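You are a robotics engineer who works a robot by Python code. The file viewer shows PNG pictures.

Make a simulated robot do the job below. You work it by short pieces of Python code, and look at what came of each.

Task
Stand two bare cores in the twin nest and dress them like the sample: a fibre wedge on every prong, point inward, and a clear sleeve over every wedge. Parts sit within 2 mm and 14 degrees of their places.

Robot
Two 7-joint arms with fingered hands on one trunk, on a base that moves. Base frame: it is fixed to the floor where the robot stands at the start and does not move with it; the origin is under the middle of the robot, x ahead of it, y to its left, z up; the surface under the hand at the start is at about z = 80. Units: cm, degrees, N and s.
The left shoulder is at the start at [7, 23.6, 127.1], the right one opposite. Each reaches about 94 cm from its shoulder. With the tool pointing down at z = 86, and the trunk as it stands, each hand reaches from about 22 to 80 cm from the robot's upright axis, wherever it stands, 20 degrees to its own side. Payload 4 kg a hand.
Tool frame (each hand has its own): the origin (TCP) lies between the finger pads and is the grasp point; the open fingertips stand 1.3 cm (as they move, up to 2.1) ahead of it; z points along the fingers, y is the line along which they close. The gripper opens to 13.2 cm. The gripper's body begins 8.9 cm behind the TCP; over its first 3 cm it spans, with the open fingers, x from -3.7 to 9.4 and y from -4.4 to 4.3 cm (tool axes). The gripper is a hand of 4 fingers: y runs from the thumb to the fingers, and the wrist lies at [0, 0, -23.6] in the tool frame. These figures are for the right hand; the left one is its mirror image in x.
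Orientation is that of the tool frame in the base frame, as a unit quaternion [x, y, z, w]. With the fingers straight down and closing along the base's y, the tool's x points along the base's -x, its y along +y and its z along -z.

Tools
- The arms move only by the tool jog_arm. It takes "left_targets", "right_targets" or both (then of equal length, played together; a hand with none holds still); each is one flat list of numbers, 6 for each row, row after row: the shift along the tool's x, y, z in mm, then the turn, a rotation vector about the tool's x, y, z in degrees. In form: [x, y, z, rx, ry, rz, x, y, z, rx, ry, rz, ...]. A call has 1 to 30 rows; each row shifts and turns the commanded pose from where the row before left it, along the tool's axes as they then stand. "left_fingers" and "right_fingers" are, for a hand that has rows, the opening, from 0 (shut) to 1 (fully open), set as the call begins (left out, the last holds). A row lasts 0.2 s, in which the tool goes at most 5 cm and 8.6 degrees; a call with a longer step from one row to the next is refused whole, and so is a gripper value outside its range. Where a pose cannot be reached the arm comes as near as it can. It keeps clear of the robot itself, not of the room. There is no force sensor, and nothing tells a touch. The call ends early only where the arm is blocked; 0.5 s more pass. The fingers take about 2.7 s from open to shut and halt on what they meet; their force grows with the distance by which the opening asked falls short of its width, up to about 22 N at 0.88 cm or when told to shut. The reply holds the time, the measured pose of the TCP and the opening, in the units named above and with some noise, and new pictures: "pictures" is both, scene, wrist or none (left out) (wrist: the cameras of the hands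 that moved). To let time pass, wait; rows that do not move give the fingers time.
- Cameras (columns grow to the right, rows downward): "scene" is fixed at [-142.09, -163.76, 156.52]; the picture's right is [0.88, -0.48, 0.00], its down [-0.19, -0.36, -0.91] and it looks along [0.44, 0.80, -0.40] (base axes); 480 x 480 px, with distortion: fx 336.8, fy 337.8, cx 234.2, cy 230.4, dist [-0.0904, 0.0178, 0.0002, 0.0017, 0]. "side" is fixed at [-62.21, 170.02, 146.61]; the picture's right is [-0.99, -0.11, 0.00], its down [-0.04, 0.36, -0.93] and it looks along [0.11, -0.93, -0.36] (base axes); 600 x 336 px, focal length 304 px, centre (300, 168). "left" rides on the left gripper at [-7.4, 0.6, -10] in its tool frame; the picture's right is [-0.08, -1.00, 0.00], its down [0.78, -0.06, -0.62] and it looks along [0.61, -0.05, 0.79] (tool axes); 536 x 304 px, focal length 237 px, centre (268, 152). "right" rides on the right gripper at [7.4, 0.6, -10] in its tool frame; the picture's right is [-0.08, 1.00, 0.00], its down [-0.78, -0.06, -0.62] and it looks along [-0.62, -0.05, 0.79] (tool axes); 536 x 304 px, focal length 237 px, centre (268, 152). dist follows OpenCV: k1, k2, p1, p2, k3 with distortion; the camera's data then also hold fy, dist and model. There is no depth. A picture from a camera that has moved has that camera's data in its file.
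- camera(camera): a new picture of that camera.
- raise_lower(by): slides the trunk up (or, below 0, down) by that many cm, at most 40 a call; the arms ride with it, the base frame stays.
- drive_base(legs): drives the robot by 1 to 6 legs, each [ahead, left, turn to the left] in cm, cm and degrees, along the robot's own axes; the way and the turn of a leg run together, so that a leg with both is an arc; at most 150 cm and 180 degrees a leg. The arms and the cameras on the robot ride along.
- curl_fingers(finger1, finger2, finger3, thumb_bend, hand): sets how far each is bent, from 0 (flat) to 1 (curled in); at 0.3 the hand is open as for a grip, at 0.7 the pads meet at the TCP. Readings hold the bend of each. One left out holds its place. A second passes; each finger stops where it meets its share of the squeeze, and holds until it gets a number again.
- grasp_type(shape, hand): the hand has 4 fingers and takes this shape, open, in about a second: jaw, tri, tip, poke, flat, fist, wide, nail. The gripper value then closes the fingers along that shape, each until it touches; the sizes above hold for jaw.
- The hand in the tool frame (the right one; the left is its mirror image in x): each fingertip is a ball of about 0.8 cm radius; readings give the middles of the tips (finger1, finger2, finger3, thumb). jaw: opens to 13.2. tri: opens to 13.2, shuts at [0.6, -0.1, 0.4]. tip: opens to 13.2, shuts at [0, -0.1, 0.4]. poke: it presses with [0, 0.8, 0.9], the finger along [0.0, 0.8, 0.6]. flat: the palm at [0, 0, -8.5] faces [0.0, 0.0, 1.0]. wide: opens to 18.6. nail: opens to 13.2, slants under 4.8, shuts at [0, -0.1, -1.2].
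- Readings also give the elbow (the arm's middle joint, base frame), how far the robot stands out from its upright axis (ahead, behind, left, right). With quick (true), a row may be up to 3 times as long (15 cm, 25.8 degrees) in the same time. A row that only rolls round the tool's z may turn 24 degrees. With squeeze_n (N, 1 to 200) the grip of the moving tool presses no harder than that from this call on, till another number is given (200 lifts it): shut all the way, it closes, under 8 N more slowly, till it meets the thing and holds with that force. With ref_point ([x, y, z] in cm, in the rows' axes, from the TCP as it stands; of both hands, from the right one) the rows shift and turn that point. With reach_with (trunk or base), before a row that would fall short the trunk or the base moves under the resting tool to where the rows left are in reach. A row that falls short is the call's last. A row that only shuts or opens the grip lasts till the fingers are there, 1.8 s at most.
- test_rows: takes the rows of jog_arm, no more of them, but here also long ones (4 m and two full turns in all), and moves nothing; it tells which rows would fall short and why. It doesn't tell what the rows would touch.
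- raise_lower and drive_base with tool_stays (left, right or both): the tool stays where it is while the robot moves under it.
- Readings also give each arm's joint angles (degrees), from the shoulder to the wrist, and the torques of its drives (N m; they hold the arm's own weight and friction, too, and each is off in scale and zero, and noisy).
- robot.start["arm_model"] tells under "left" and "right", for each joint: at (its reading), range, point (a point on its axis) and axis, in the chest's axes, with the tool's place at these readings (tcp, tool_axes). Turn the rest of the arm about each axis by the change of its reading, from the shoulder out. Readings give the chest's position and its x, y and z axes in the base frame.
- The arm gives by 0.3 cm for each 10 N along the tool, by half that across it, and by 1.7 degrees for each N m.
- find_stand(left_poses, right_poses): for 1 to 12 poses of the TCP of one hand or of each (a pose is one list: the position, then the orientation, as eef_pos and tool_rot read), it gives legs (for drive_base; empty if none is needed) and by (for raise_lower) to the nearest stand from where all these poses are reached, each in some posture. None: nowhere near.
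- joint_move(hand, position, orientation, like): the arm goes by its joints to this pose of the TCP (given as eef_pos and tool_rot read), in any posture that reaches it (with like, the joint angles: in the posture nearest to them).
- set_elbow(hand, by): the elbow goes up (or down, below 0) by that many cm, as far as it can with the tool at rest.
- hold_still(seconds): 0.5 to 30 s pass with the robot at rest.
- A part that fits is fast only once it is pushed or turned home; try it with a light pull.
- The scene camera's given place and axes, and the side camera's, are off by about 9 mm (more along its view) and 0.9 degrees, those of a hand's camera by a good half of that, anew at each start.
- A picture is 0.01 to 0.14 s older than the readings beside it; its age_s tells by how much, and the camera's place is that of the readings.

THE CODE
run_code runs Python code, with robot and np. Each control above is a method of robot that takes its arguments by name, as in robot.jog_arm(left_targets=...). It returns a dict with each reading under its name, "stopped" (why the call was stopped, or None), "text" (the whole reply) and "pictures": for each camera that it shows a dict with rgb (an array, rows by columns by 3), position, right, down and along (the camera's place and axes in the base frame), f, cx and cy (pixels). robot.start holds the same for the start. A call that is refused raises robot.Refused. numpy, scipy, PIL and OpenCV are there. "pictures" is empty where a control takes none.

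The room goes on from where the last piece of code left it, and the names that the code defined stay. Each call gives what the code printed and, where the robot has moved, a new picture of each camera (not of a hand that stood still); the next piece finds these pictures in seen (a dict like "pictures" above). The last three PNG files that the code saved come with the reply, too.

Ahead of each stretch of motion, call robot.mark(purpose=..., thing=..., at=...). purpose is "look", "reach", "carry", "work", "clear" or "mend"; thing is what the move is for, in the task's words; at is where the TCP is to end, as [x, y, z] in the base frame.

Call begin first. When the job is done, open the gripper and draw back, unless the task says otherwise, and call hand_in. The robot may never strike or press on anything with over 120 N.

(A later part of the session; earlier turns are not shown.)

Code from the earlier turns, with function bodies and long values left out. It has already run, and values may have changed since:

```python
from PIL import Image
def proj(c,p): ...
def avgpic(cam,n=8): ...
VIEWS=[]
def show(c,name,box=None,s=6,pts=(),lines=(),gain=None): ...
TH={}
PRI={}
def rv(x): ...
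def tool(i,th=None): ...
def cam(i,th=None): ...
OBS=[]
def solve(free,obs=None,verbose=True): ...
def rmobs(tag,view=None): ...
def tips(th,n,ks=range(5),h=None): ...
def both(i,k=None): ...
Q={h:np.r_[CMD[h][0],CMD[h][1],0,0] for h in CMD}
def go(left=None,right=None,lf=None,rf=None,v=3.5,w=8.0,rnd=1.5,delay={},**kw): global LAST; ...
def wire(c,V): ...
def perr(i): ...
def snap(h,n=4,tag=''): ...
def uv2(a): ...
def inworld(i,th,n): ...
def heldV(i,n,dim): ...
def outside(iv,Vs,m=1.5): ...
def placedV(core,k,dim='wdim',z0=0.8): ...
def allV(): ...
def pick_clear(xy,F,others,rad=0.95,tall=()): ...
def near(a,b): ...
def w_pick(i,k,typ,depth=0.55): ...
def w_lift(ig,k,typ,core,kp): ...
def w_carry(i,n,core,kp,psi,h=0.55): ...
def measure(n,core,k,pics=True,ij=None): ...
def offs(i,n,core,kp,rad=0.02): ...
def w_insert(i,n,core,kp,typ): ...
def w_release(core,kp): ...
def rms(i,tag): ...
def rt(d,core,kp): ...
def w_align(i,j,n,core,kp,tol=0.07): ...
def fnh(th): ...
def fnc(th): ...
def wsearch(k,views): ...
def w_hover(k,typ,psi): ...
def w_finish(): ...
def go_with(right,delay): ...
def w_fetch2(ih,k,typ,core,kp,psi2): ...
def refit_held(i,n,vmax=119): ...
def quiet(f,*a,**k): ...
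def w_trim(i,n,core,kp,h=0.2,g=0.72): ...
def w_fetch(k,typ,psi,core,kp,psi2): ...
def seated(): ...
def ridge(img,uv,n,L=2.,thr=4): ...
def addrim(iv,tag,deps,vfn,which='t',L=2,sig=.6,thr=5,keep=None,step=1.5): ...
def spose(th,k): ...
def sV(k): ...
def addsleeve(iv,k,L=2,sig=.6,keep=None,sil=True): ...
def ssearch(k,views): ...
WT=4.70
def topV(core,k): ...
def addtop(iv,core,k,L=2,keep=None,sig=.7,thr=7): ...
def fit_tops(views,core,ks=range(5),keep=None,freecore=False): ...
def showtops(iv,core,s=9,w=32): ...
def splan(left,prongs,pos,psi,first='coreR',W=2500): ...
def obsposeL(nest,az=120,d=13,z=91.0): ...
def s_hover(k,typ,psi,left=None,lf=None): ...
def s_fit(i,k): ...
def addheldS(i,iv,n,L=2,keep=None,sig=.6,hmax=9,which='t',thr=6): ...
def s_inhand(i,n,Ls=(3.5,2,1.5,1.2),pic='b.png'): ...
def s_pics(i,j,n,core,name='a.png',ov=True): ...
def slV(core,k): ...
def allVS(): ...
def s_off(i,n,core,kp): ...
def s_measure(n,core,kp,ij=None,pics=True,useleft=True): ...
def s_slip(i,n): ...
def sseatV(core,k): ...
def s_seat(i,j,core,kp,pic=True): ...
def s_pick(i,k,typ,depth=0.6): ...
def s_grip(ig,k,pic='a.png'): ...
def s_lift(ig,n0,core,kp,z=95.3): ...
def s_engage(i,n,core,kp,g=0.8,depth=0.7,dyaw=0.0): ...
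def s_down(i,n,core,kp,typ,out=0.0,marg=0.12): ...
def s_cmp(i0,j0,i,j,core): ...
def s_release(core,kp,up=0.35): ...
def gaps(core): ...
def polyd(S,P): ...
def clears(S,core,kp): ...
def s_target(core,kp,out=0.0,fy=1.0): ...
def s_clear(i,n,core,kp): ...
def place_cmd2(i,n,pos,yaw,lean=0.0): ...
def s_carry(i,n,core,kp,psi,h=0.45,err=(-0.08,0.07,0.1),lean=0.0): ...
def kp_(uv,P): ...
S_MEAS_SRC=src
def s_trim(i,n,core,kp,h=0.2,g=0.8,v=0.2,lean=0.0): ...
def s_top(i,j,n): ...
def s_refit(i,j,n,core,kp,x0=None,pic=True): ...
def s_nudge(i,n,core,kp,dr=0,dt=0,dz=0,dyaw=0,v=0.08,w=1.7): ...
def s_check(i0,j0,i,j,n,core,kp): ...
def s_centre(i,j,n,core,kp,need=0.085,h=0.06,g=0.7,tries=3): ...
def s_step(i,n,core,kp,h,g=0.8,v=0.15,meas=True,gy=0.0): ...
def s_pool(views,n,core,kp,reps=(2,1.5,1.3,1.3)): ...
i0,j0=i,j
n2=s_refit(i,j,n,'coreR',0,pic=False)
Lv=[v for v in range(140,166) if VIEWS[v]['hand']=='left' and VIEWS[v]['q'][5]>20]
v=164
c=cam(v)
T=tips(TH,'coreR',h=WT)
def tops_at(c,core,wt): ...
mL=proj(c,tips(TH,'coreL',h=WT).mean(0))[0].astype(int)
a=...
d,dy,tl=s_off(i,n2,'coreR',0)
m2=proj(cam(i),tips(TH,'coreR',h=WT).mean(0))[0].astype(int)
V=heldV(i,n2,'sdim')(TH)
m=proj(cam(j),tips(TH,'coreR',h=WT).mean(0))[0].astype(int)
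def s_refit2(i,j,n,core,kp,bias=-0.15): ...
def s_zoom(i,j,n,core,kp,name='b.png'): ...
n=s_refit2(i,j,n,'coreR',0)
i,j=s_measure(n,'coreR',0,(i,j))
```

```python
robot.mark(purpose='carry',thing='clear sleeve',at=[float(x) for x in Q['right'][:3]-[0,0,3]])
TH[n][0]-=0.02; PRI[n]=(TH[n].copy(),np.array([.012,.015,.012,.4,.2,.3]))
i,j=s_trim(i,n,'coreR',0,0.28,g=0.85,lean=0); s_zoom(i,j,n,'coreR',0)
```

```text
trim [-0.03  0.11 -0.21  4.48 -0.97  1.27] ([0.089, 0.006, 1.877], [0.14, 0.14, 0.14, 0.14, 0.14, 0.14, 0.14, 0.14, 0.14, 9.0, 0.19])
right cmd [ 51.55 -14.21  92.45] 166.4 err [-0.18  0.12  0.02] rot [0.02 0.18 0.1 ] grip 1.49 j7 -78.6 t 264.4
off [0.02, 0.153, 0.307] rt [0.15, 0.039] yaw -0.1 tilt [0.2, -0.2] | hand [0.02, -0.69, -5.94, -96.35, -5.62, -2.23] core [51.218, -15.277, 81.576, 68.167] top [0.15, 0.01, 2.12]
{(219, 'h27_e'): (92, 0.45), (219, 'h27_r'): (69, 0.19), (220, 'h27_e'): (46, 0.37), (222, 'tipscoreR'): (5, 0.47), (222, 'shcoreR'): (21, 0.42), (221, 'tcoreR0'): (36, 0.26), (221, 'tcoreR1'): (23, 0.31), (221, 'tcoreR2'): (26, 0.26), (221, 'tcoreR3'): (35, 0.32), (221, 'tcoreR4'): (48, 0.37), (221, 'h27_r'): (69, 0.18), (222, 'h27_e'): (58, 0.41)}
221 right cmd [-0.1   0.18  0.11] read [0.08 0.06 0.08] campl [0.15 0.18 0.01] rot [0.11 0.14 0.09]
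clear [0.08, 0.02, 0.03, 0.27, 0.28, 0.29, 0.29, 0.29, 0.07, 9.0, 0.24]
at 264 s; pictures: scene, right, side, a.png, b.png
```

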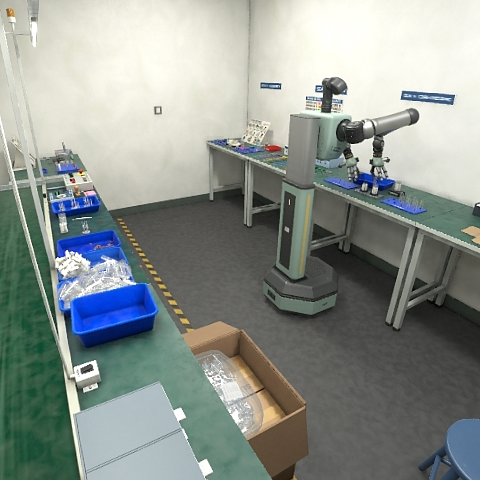

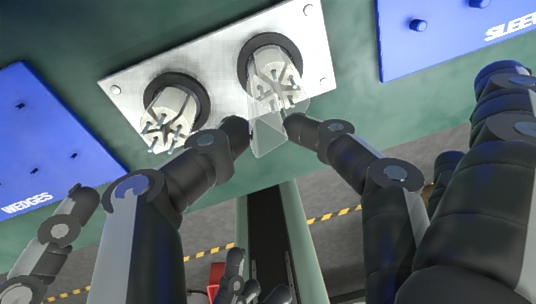

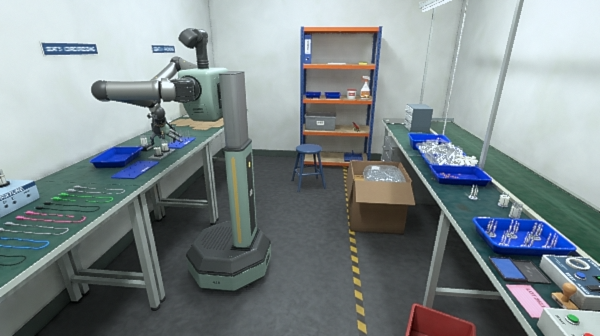

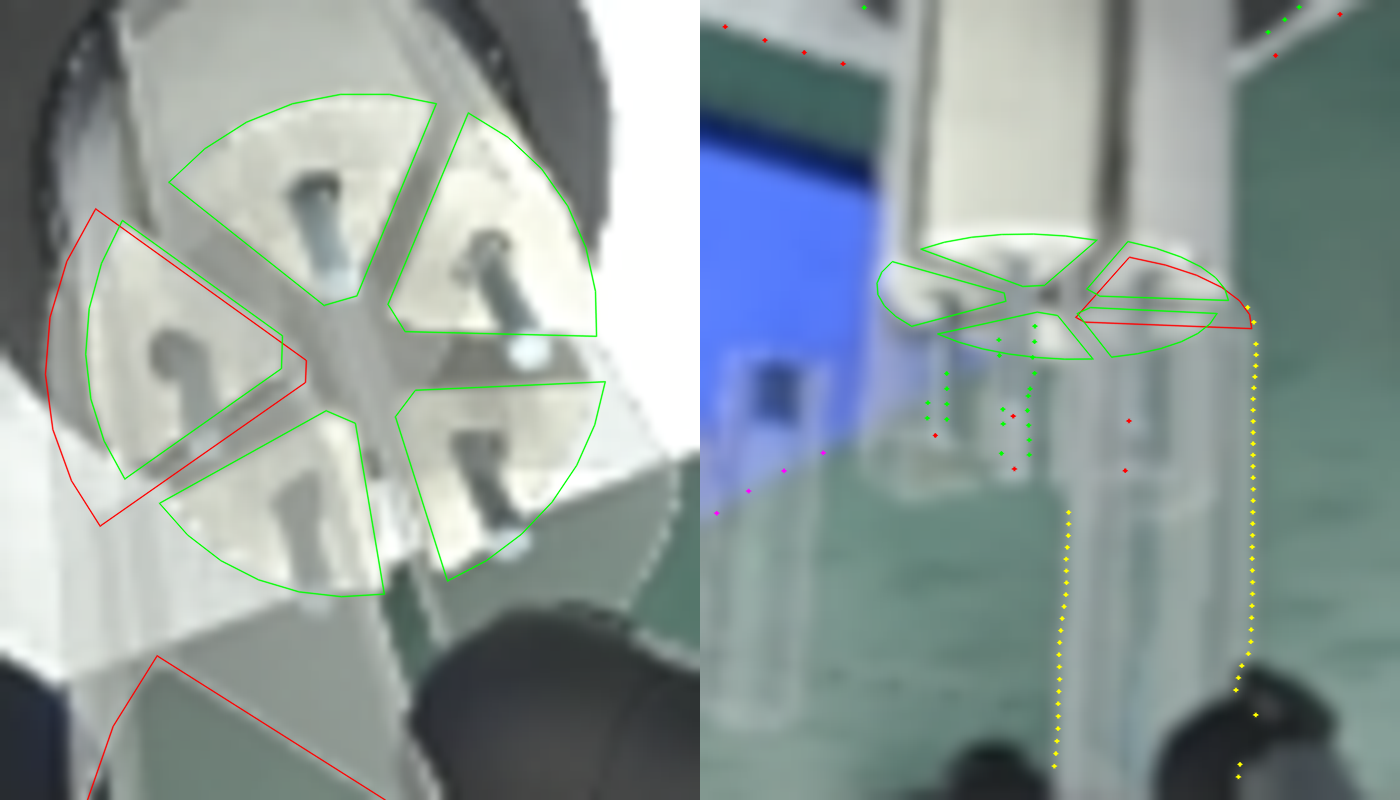

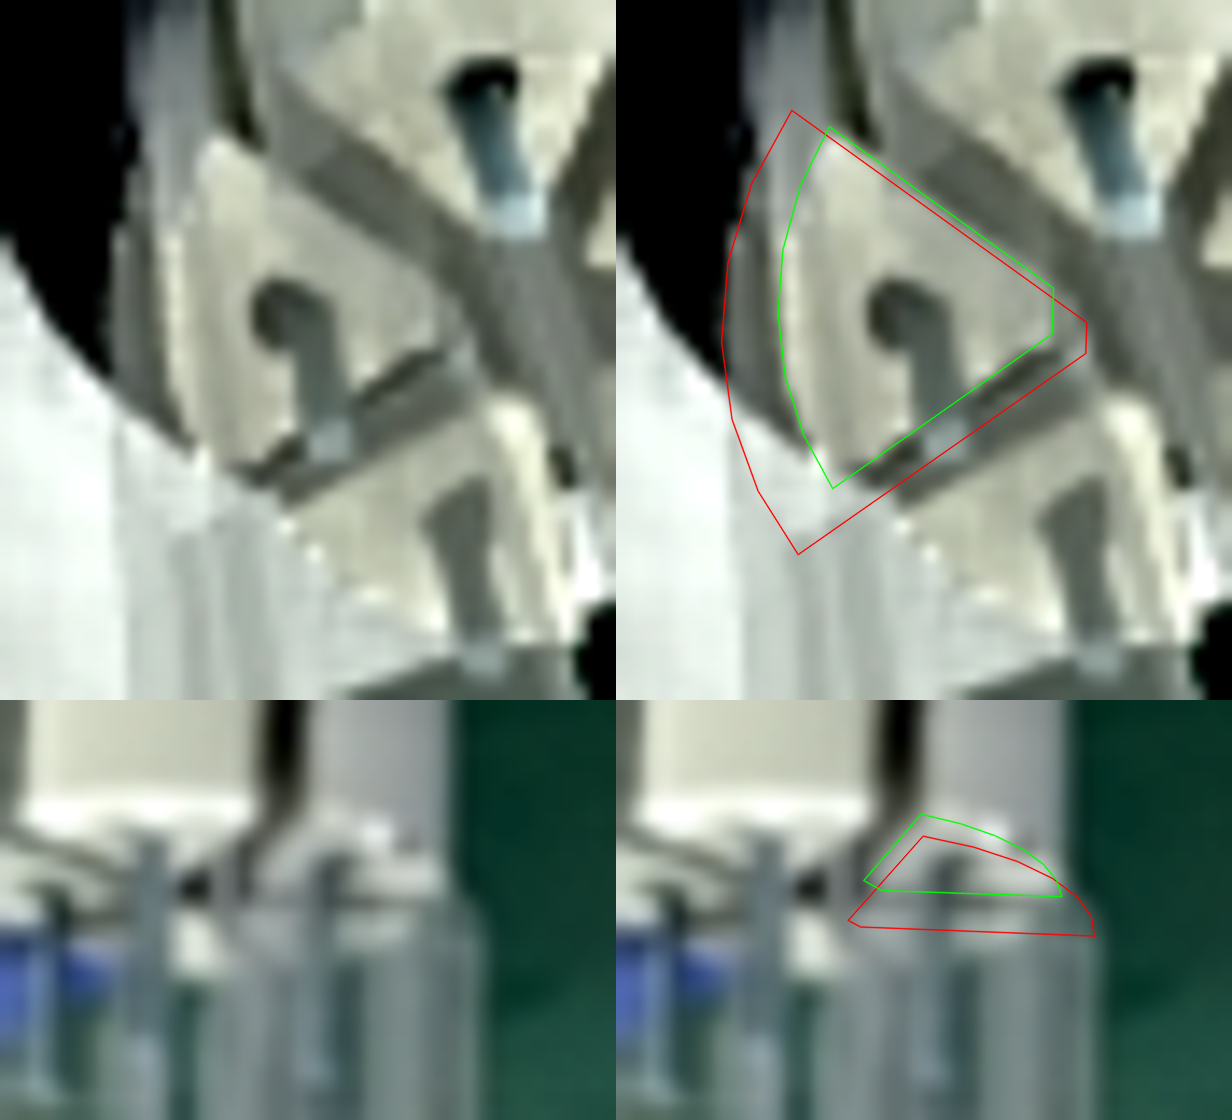

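```python
EM=np.array([-0.10,0.085])
def s_step2(i,n,core,kp,h,k=0.75,v=0.15,meas=True,gy=1.0,bias=(0,0)):
    d,dy,tl=s_off(i,n,core,kp); q=Q['right'].copy(); e=(tool(i)[0]-q[:3])[:2]; a=TH[core][3]+72*kp
    q[:2]+=-d[:2]+bias[0]*uv2(a)+bias[1]*uv2(a+90)+k*(e-EM); q[2]+=h-d[2]
    if gy and abs(dy)>1.5:
        arm=tool(i)[0][:2]-inworld(i,TH,n)[0][:2]; q[:2]+=rv([0,0,-dy*gy])[:2,:2]@arm-arm; q[3]-=dy*gy
    print('step',np.round(q-Q['right'],2)[:4])
    go(right=[(q,v)],w=2,rnd=1)
    i,j=snap('right'),snap('left')
    if meas: s_measure(n,core,kp,(i,j)); perr(i); s_clear(i,n,core,kp)
    return i,j
i,j=s_step2(i,n,'coreR',0,0.2,bias=(-0.01,0.02)); s_zoom(i,j,n,'coreR',0)
```

```text
step [-0.04 -0.08 -0.11  0.  ]
right cmd [ 51.51 -14.3   92.34] 166.4 err [-0.23  0.09  0.07] rot [ 0.12  0.05 -0.  ] grip 1.49 j7 -78.6 t 264.9
off [-0.027, 0.102, 0.215] rt [0.085, 0.062] yaw 0.1 tilt [0.3, -0.2] | hand [0.02, -0.7, -5.93, -96.31, -5.63, -2.25] core [51.213, -15.291, 81.574, 68.492] top [0.14, -0.01, 1.61]
{(219, 'h27_e'): (92, 0.46), (219, 'h27_r'): (69, 0.17), (220, 'h27_e'): (46, 0.35), (221, 'h27_r'): (69, 0.17), (222, 'h27_e'): (58, 0.39), (224, 'tipscoreR'): (4, 0.38), (224, 'shcoreR'): (17, 0.57), (223, 'tcoreR0'): (39, 0.45), (223, 'tcoreR1'): (22, 0.3), (223, 'tcoreR2'): (25, 0.42), (223, 'tcoreR3'): (37, 0.32), (223, 'tcoreR4'): (47, 0.27), (223, 'h27_r'): (69, 0.17), (224, 'h27_e'): (51, 0.37)}
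223 right cmd [-0.1   0.18  0.12] read [0.13 0.09 0.05] campl [ 0.14 -0.01  0.  ] rot [0.18 0.19 0.02]
clear [0.14, 0.04, 0.04, 0.2, 0.21, 0.22, 0.23, 0.24, 0.14, 9.0, 0.22]
at 265 s; pictures: scene, side, a.png, b.png
```

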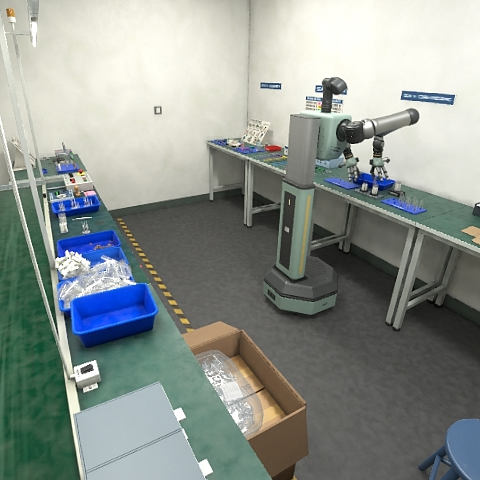

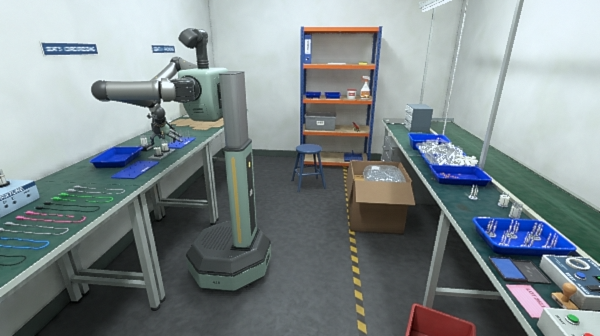

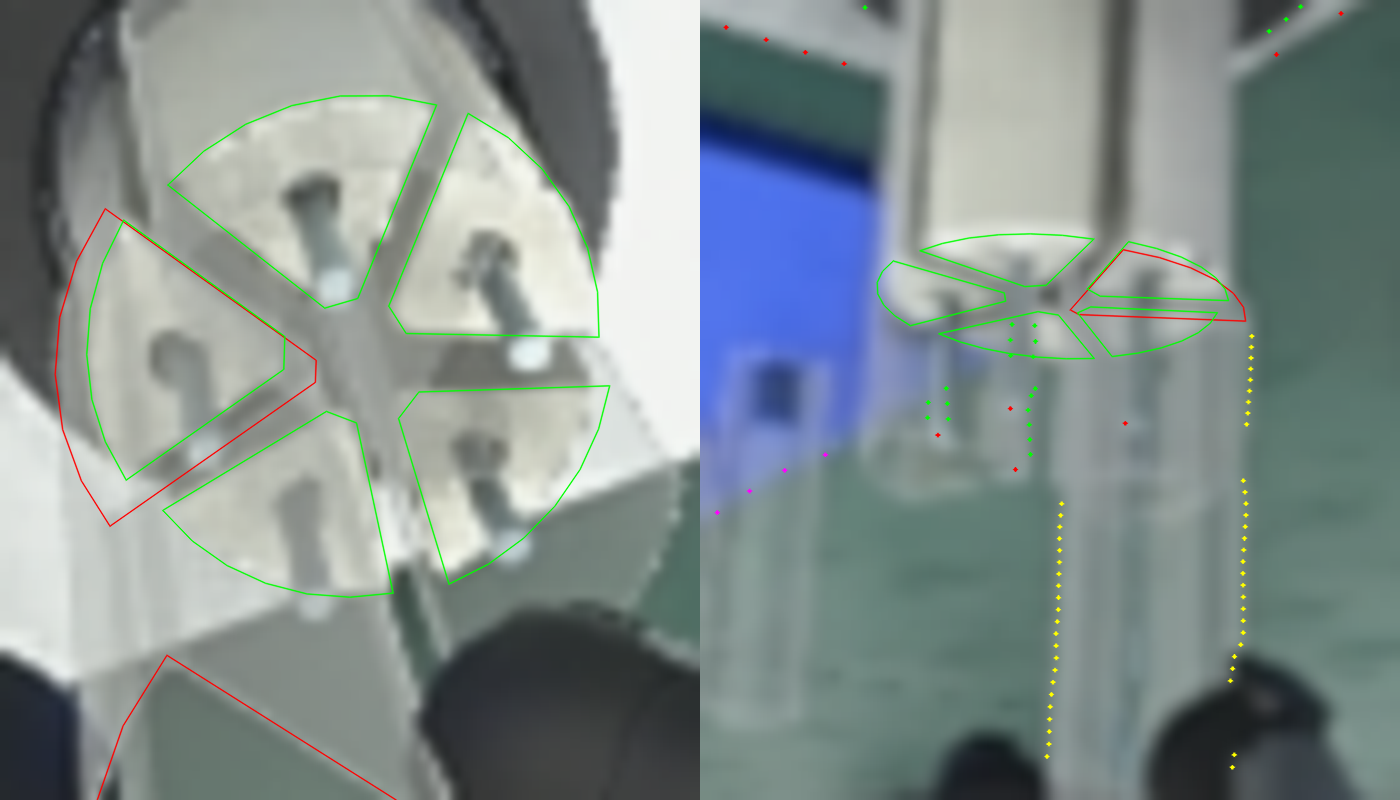

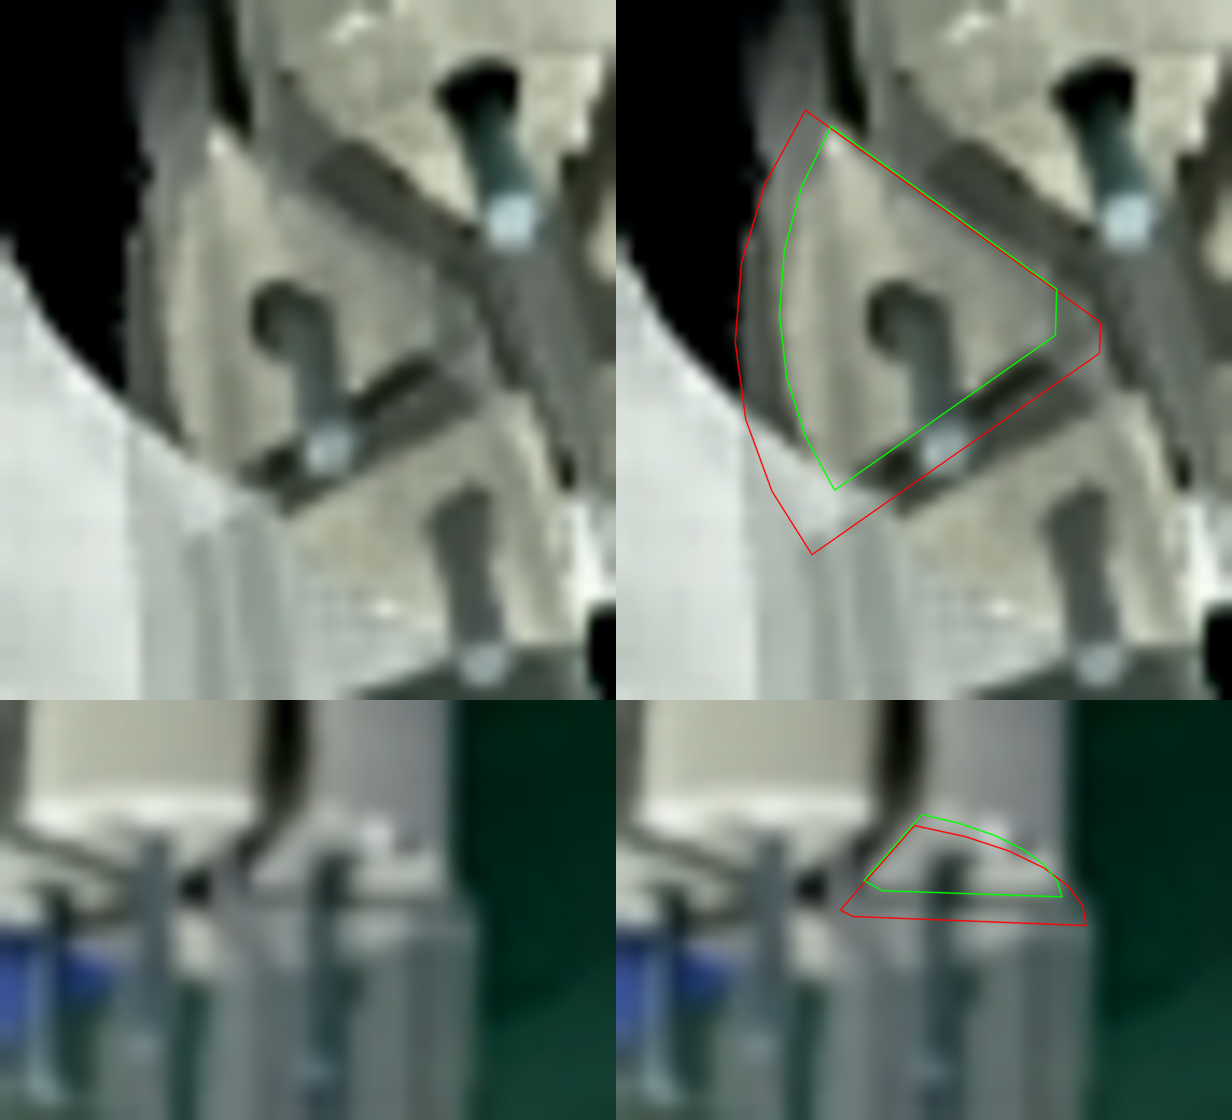

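```python
i,j=s_step2(i,n,'coreR',0,0.17,k=0.5,bias=(-0.01,0.015)); s_zoom(i,j,n,'coreR',0)
```

```text
step [ 0.01 -0.06 -0.05  0.  ]
right cmd [ 51.52 -14.36  92.29] 166.4 err [-0.1  -0.03 -0.01] rot [ 0.12  0.05 -0.  ] grip 1.49 j7 -78.8 t 265.7
off [-0.002, -0.131, 0.136] rt [-0.123, -0.046] yaw 0.6 tilt [0.2, -0.1] | hand [0.02, -0.7, -5.93, -96.27, -5.62, -2.29] core [51.222, -15.283, 81.574, 68.703] top [0.19, 0.01, 0.96]
{(219, 'h27_e'): (92, 0.49), (219, 'h27_r'): (69, 0.17), (220, 'h27_e'): (46, 0.32), (221, 'h27_r'): (69, 0.17), (222, 'h27_e'): (58, 0.38), (223, 'h27_r'): (69, 0.17), (224, 'h27_e'): (51, 0.36), (226, 'tipscoreR'): (4, 0.16), (226, 'shcoreR'): (17, 0.52), (225, 'tcoreR0'): (35, 0.31), (225, 'tcoreR1'): (20, 0.4), (225, 'tcoreR2'): (24, 0.4), (225, 'tcoreR3'): (37, 0.33), (225, 'tcoreR4'): (50, 0.25), (225, 'h27_r'): (69, 0.62), (226, 'h27_e'): (44, 0.46)}
225 right cmd [-0.09  0.07  0.08] read [0.01 0.1  0.1 ] campl [0.04 0.06 0.06] rot [0.16 0.15 0.05]
clear [0.17, 0.25, 0.06, 0.04, 0.02, 0.01, 0.01, 0.0, 0.0, 9.0, 0.18]
at 268 s; pictures: scene, side, a.png, b.png
```

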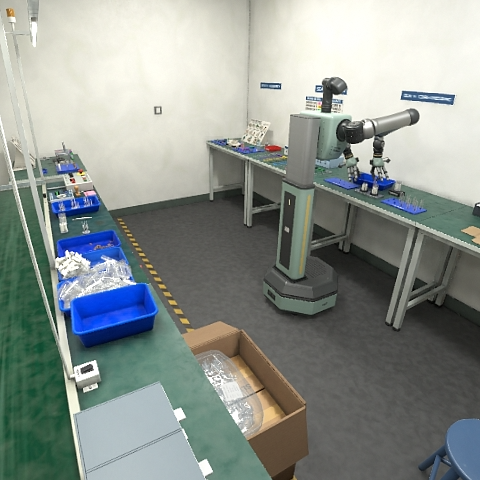

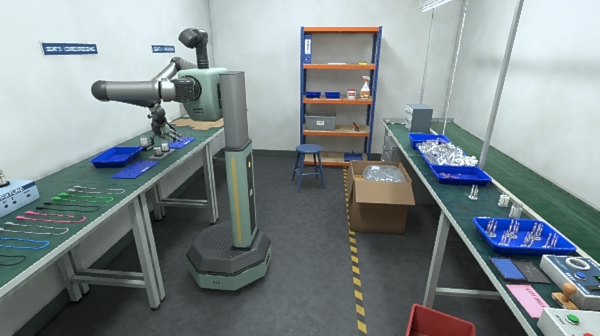

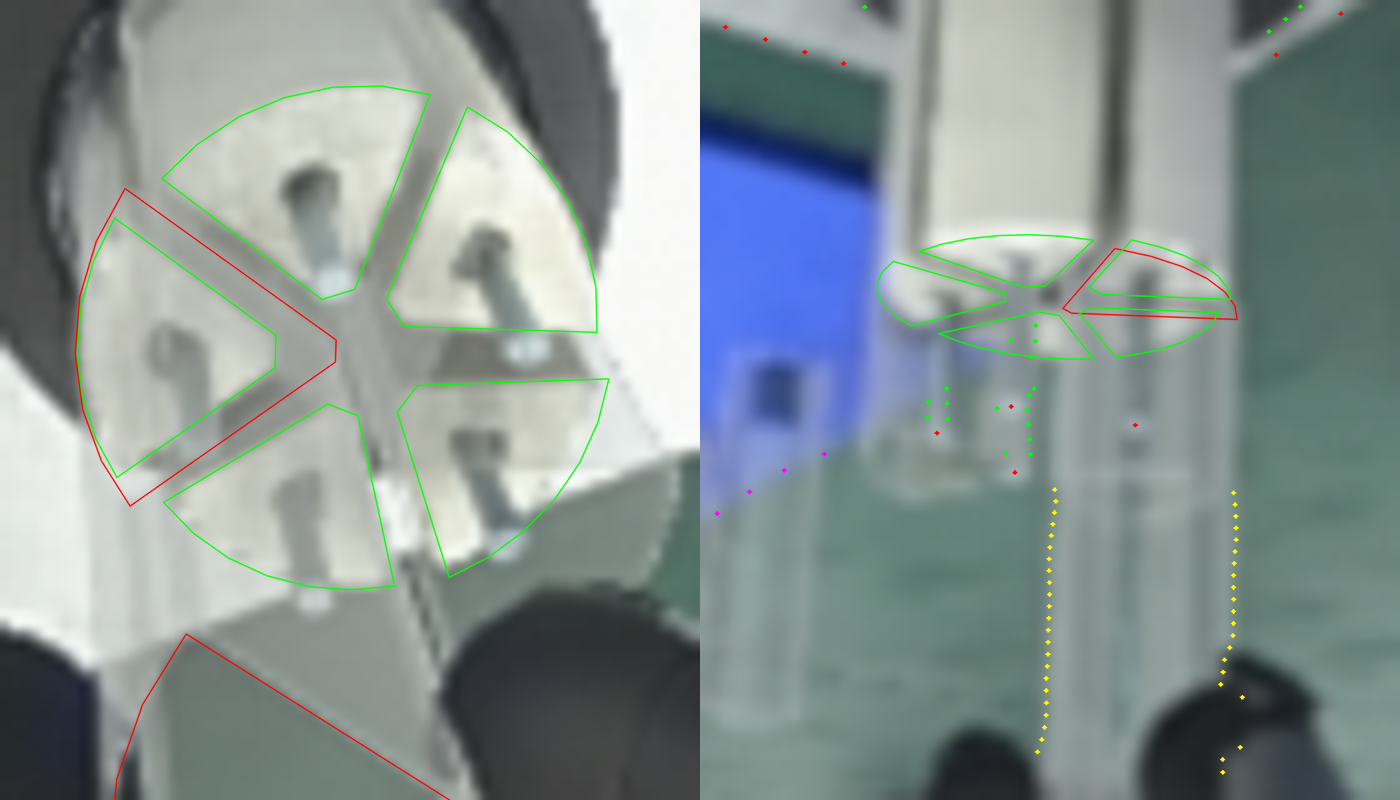

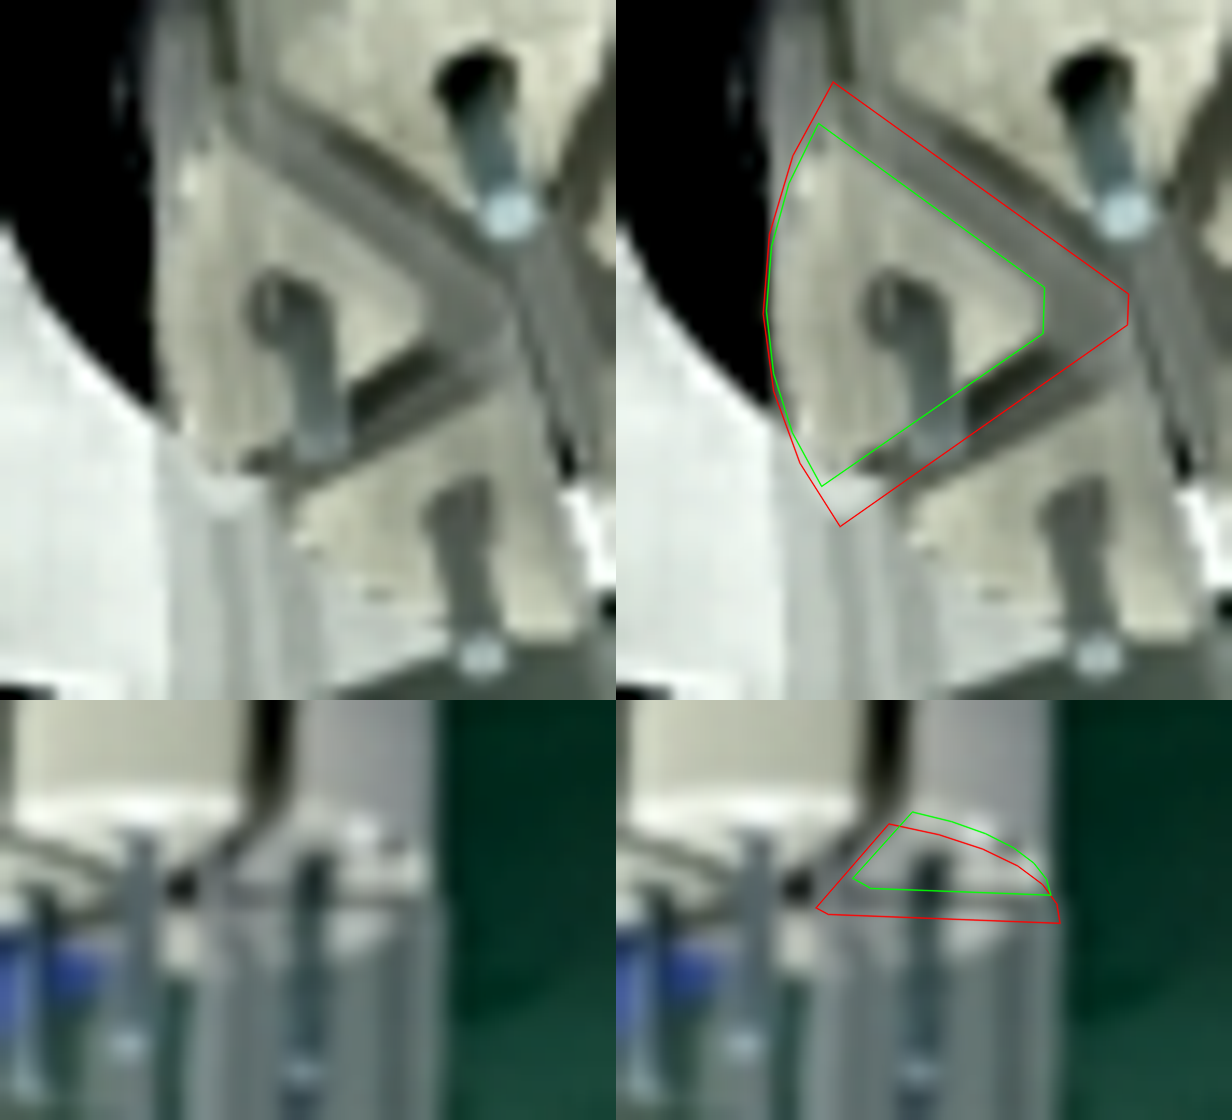

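```python
src=S_MEAS_SRC.replace("PRI[t]=(TH[t].copy(),np.array([.03,.03,2]))","PRI[t]=(TH[t].copy(),TSIG.copy())")
exec(src); S_MEAS_SRC=src
TSIG=np.array([.006,.006,.4])
s_pool([219,221,223],n,'coreR',0)
i,j=s_measure(n,'coreR',0,(i,j),pics=False); s_clear(i,n,'coreR',0)
q=Q['right'].copy(); q[1]+=0.045; q[0]-=0.01
go(right=[(q,0.02)],rnd=1); i,j=s_measure(n,'coreR',0); perr(i); s_clear(i,n,'coreR',0); s_zoom(i,j,n,'coreR',0)
```

```text
top [0.143, -0.003, 1.391] [0.01, 0.011, 0.864] [[30.0, 0.35], [36.0, 0.27], [39.0, 0.48]]
off [-0.006, -0.103, 0.127] rt [-0.099, -0.031] yaw -0.2 tilt [0.3, -0.2] | hand [0.02, -0.7, -5.93, -96.22, -5.64, -2.28] core [51.235, -15.274, 81.574, 69.05] top [0.15, -0.0, 1.39]
{(219, 'h27_e'): (92, 0.5), (219, 'h27_r'): (69, 0.17), (220, 'h27_e'): (46, 0.55), (221, 'h27_r'): (69, 0.17), (222, 'h27_e'): (58, 0.47), (223, 'h27_r'): (69, 0.17), (224, 'h27_e'): (51, 0.37), (226, 'tipscoreR'): (4, 0.17), (226, 'shcoreR'): (17, 0.58), (225, 'tcoreR0'): (35, 0.45), (225, 'tcoreR1'): (20, 0.48), (225, 'tcoreR2'): (24, 0.33), (225, 'tcoreR3'): (37, 0.3), (225, 'tcoreR4'): (50, 0.31), (225, 'h27_r'): (69, 0.62), (226, 'h27_e'): (43, 0.47)}
clear [0.18, 0.22, 0.07, 0.05, 0.04, 0.04, 0.04, 0.04, 0.04, 9.0, 0.17]
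right cmd [ 51.51 -14.31  92.29] 166.4 err [-0.08 -0.08 -0.  ] rot [ 0.12  0.05 -0.  ] grip 1.49 j7 -78.8 t 269.2
off [0.001, -0.085, 0.13] rt [-0.079, -0.031] yaw -0.2 tilt [0.3, -0.1] | hand [0.01, -0.7, -5.93, -96.19, -5.62, -2.32] core [51.233, -15.285, 81.574, 69.128] top [0.15, -0.0, 1.42]
{(219, 'h27_e'): (92, 0.54), (219, 'h27_r'): (69, 0.22), (220, 'h27_e'): (46, 0.52), (221, 'h27_r'): (69, 0.21), (222, 'h27_e'): (58, 0.45), (223, 'h27_r'): (69, 0.21), (224, 'h27_e'): (51, 0.36), (225, 'h27_r'): (69, 0.55), (226, 'h27_e'): (43, 0.45), (228, 'tipscoreR'): (4, 0.15), (228, 'shcoreR'): (15, 0.51), (227, 'tcoreR0'): (35, 0.47), (227, 'tcoreR1'): (17, 0.31), (227, 'tcoreR2'): (24, 0.38), (227, 'tcoreR3'): (37, 0.34), (227, 'tcoreR4'): (49, 0.35), (227, 'h27_r'): (70, 0.84), (228, 'h27_e'): (44, 0.46)}
227 right cmd [-0.09  0.03  0.07] read [-0.01  0.11  0.08] campl [0.03 0.06 0.05] rot [0.16 0.14 0.05]
clear [0.16, 0.21, 0.08, 0.07, 0.06, 0.06, 0.06, 0.05, 0.06, 9.0, 0.18]
at 270 s; pictures: scene, side, a.png, b.png
```

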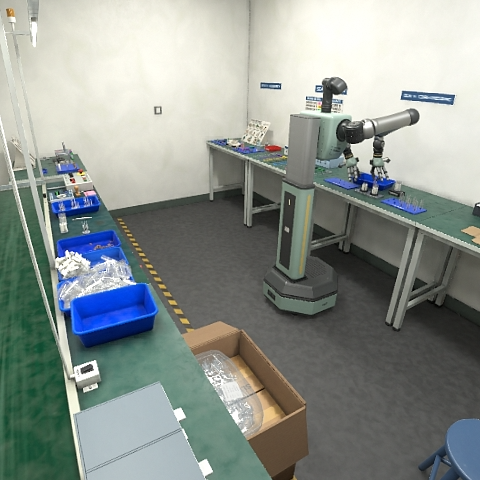

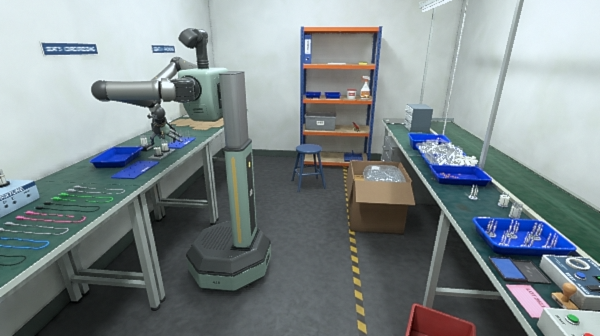

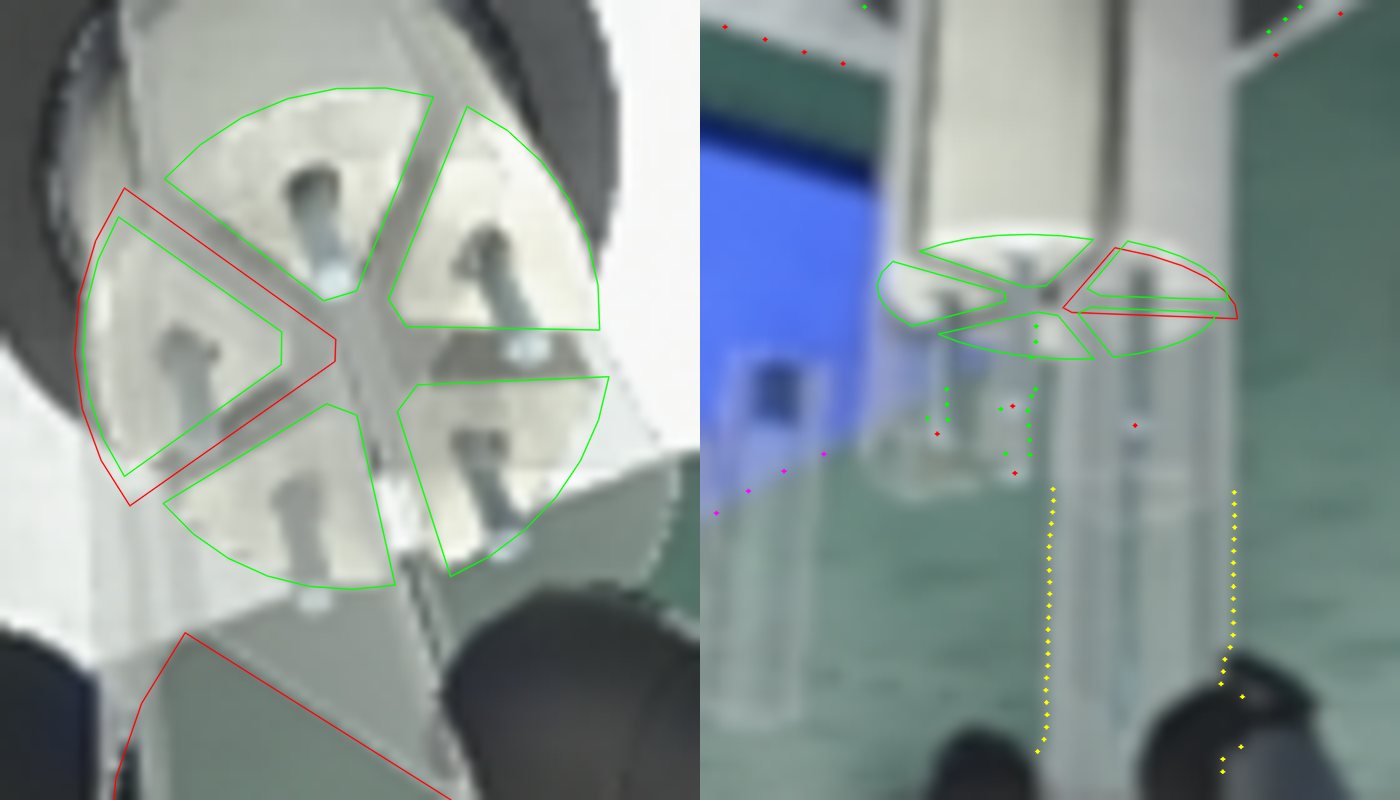

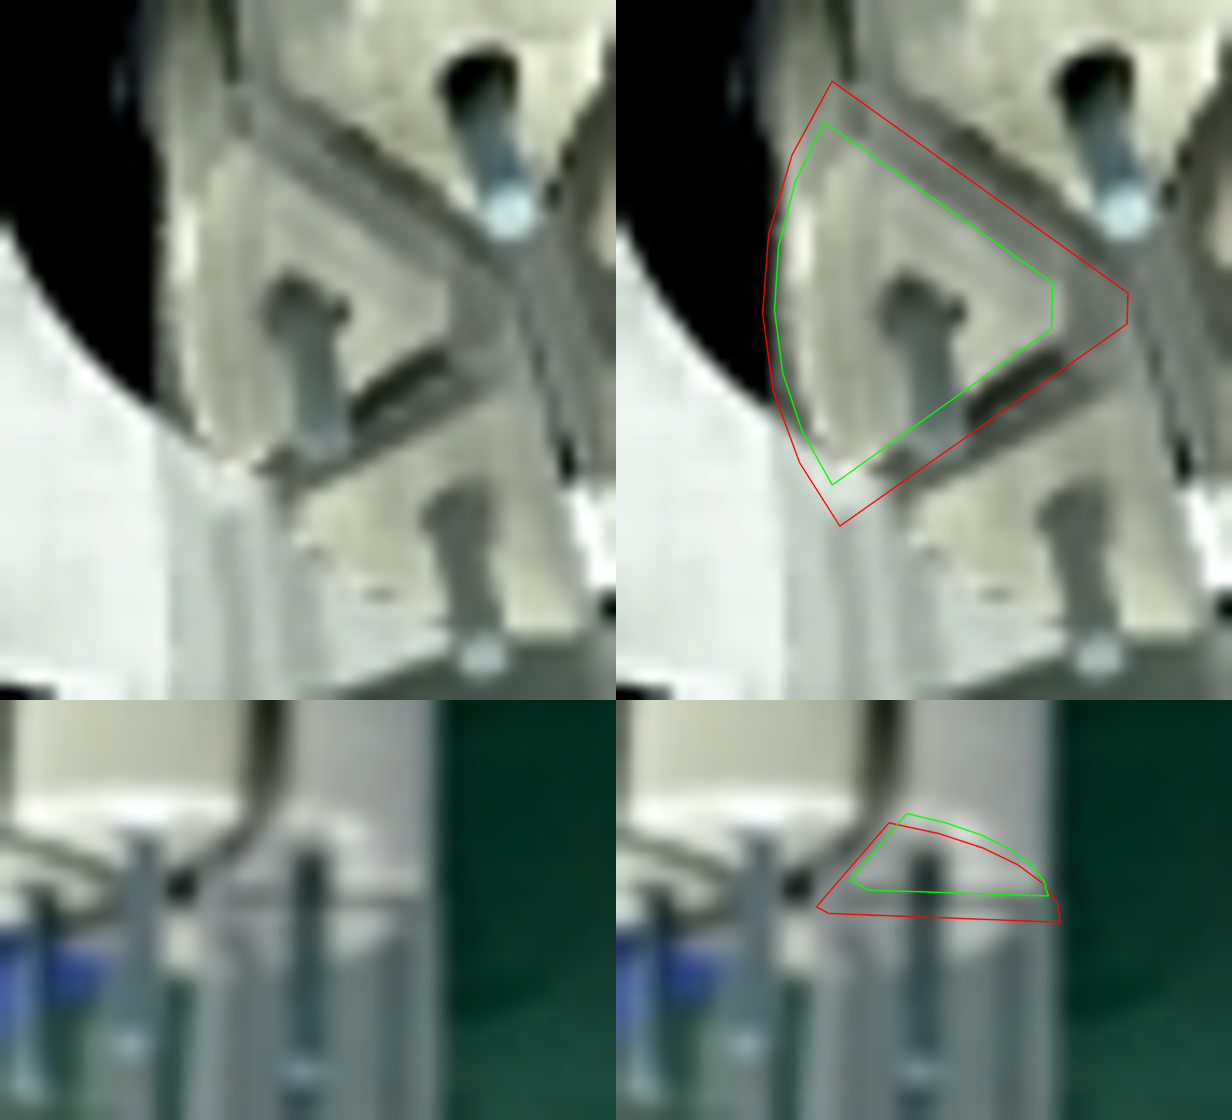

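```python
import time
ims=[];ts=[]
m=proj(cam(i),tips(TH,'coreR',[0],h=WT))[0].astype(int)
for k in range(8):
    r=robot.camera(camera='right'); ts.append(r.get('clock')); c=r['pictures']['right']
    ims.append(show(c,None,(m[0]-20,m[1]-20,m[0]+20,m[1]+22),8,gain=(100,245)))
    time.sleep(0.15)
Image.fromarray(np.vstack([np.hstack(ims[:4]),np.hstack(ims[4:])])).save('a.png'); print(ts)
Image.fromarray(np.hstack([show(cam(v),None,(240,105,300,165),7,gain=(60,200),lines=[wire(cam(v),heldV(v,n,'sdim')(TH))[1:2]]) for v in (223,225,227)])).save('b.png')
```

```text
[None, None, None, None, None, None, None, None]
at 270 s; pictures: a.png, b.png
```

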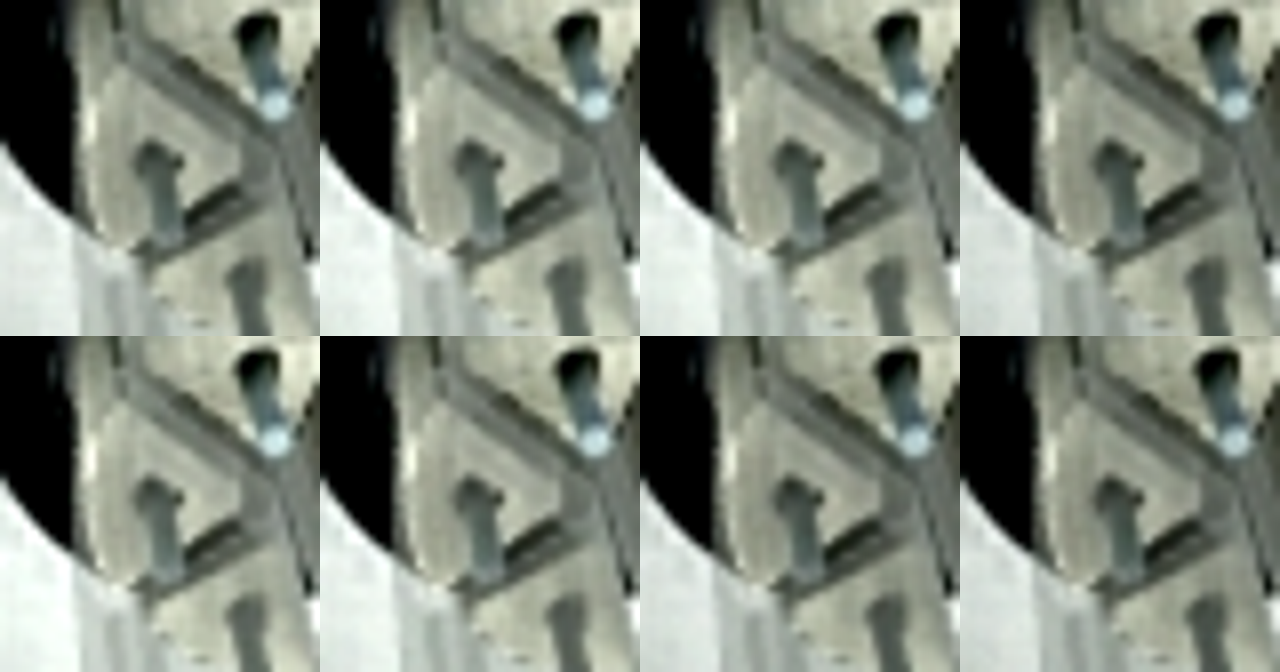

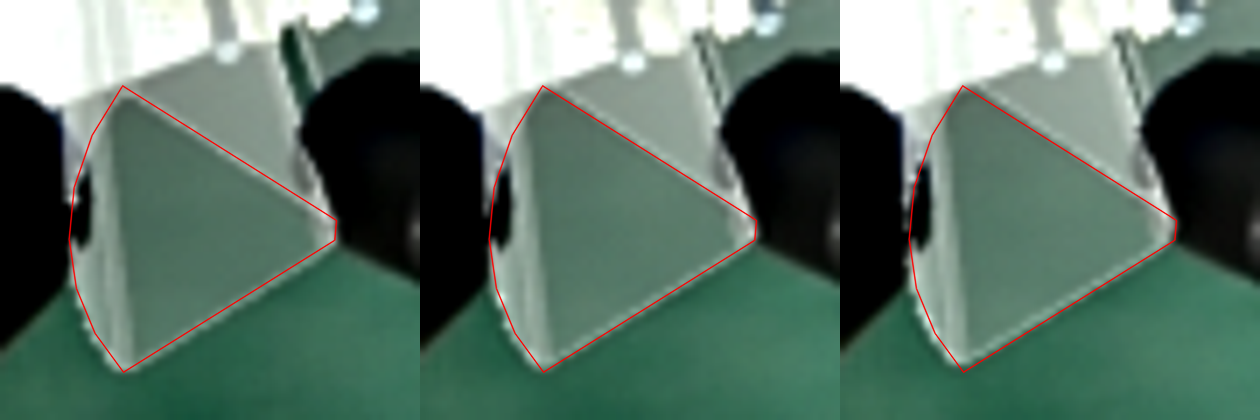

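```python
TSIG=np.array([.08,.06,4]); TH['tcoreR0'][0]=0.08
VIEWS[i]['rgb']=avgpic('right',12)[0]['rgb']
nA=s_refit(223,224,n,'coreR',0,pic=False)
n=s_refit2(i,j,n,'coreR',0); i,j=s_measure(n,'coreR',0,(i,j),pics=False); s_clear(i,n,'coreR',0); s_zoom(i,j,n,'coreR',0)
```

```text
h28_ [ -0.03  -0.67  -5.83 -96.48  -5.48  -2.33] was [  0.01  -0.7   -5.93 -96.19  -5.62  -2.32] +- [0.03 0.01 0.02 0.38 0.11 0.3 ] [(223, 'h28_r', [72.0, 0.21]), (223, 'h28_e', [89.0, 0.36]), (224, 'h28_e', [69.0, 0.33])]
(array([0.05, 0.11, 0.31]), np.float64(-0.5257323715546534), array([ 0.18, -0.03]))
h29_ [  0.16  -0.7   -5.85 -97.68  -5.57  -4.51] was [  0.01  -0.7   -5.93 -96.19  -5.62  -2.32] +- [0.03 0.01 0.02 0.38 0.09 0.29] [(227, 'h29_r', [72.0, 0.3]), (227, 'h29_e', [106.0, 0.41]), (228, 'h29_e', [54.0, 0.56])]
(array([-0.12,  0.01,  0.2 ]), np.float64(-1.8145609202389892), array([0.74, 2.01]))
h29_ [  0.32  -0.71  -5.99 -97.88  -5.6   -5.  ]
off [-0.277, 0.006, 0.068] rt [-0.093, 0.261] yaw -2.4 tilt [0.8, 2.5] | hand [0.32, -0.71, -5.99, -97.88, -5.6, -5.02] core [51.226, -15.288, 81.573, 69.005] top [0.14, 0.0, 1.85]
{(227, 'h29_e'): (90, 0.35), (228, 'tipscoreR'): (4, 0.17), (228, 'shcoreR'): (8, 0.6), (227, 'tcoreR0'): (35, 0.46), (227, 'tcoreR1'): (17, 0.29), (227, 'tcoreR2'): (24, 0.37), (227, 'tcoreR3'): (37, 0.33), (227, 'tcoreR4'): (47, 0.28), (227, 'h29_r'): (71, 0.34), (228, 'h29_e'): (37, 1.04)}
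clear [0.16, -0.03, -0.1, -0.07, -0.03, 0.02, 0.08, 0.14, 0.21, 9.0, -0.05]
at 270 s; pictures: b.png
```

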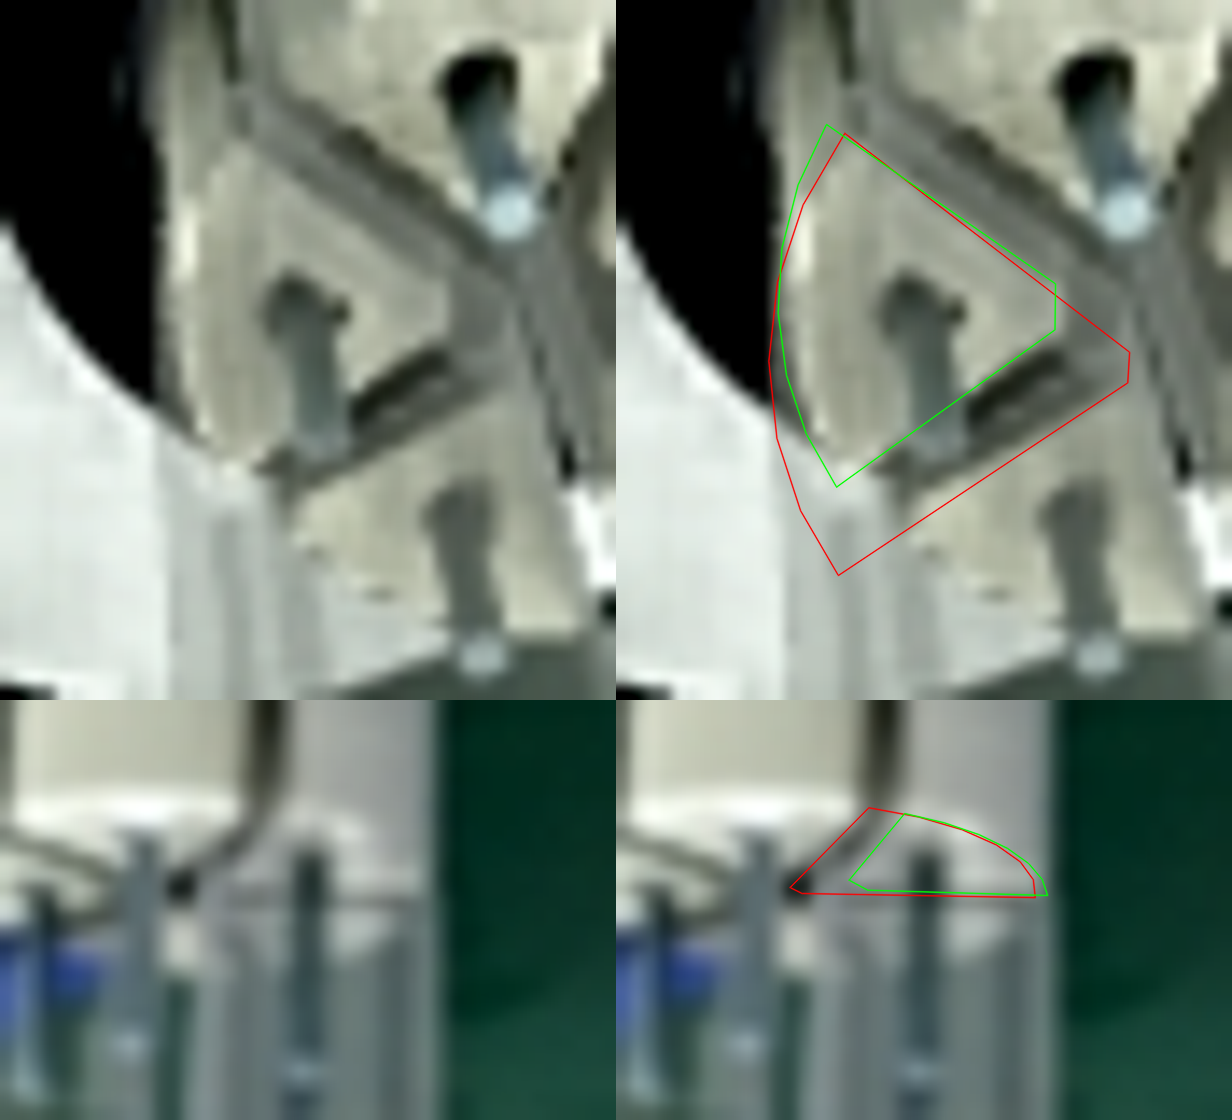

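```python
rmobs('h29_r'); rmobs('h29_e'); n='h27_'
i0,j0=i,j
q=Q['right'].copy(); q[0]-=0.045; q[2]-=0.03; q2=q.copy(); q2[2]=Q['right'][2]-0.6
go(right=[(q,0.03),(q2,0.14)],rnd=1)
i,j=snap('right'),snap('left'); sl=s_slip(i,n); s_cmp(i0,j0,i,j,'coreR')
```

```text
right cmd [ 51.47 -14.31  91.69] 166.4 err [ 0.05  0.03 -0.06] rot [ 0.12  0.05 -0.  ] grip 1.49 j7 -78.9 t 271.5
rim moved px [ 2.12 -2.65] yaw -3.3 (54, 0.6368571600897577)
at 274 s; pictures: scene, right, side, c.png
```

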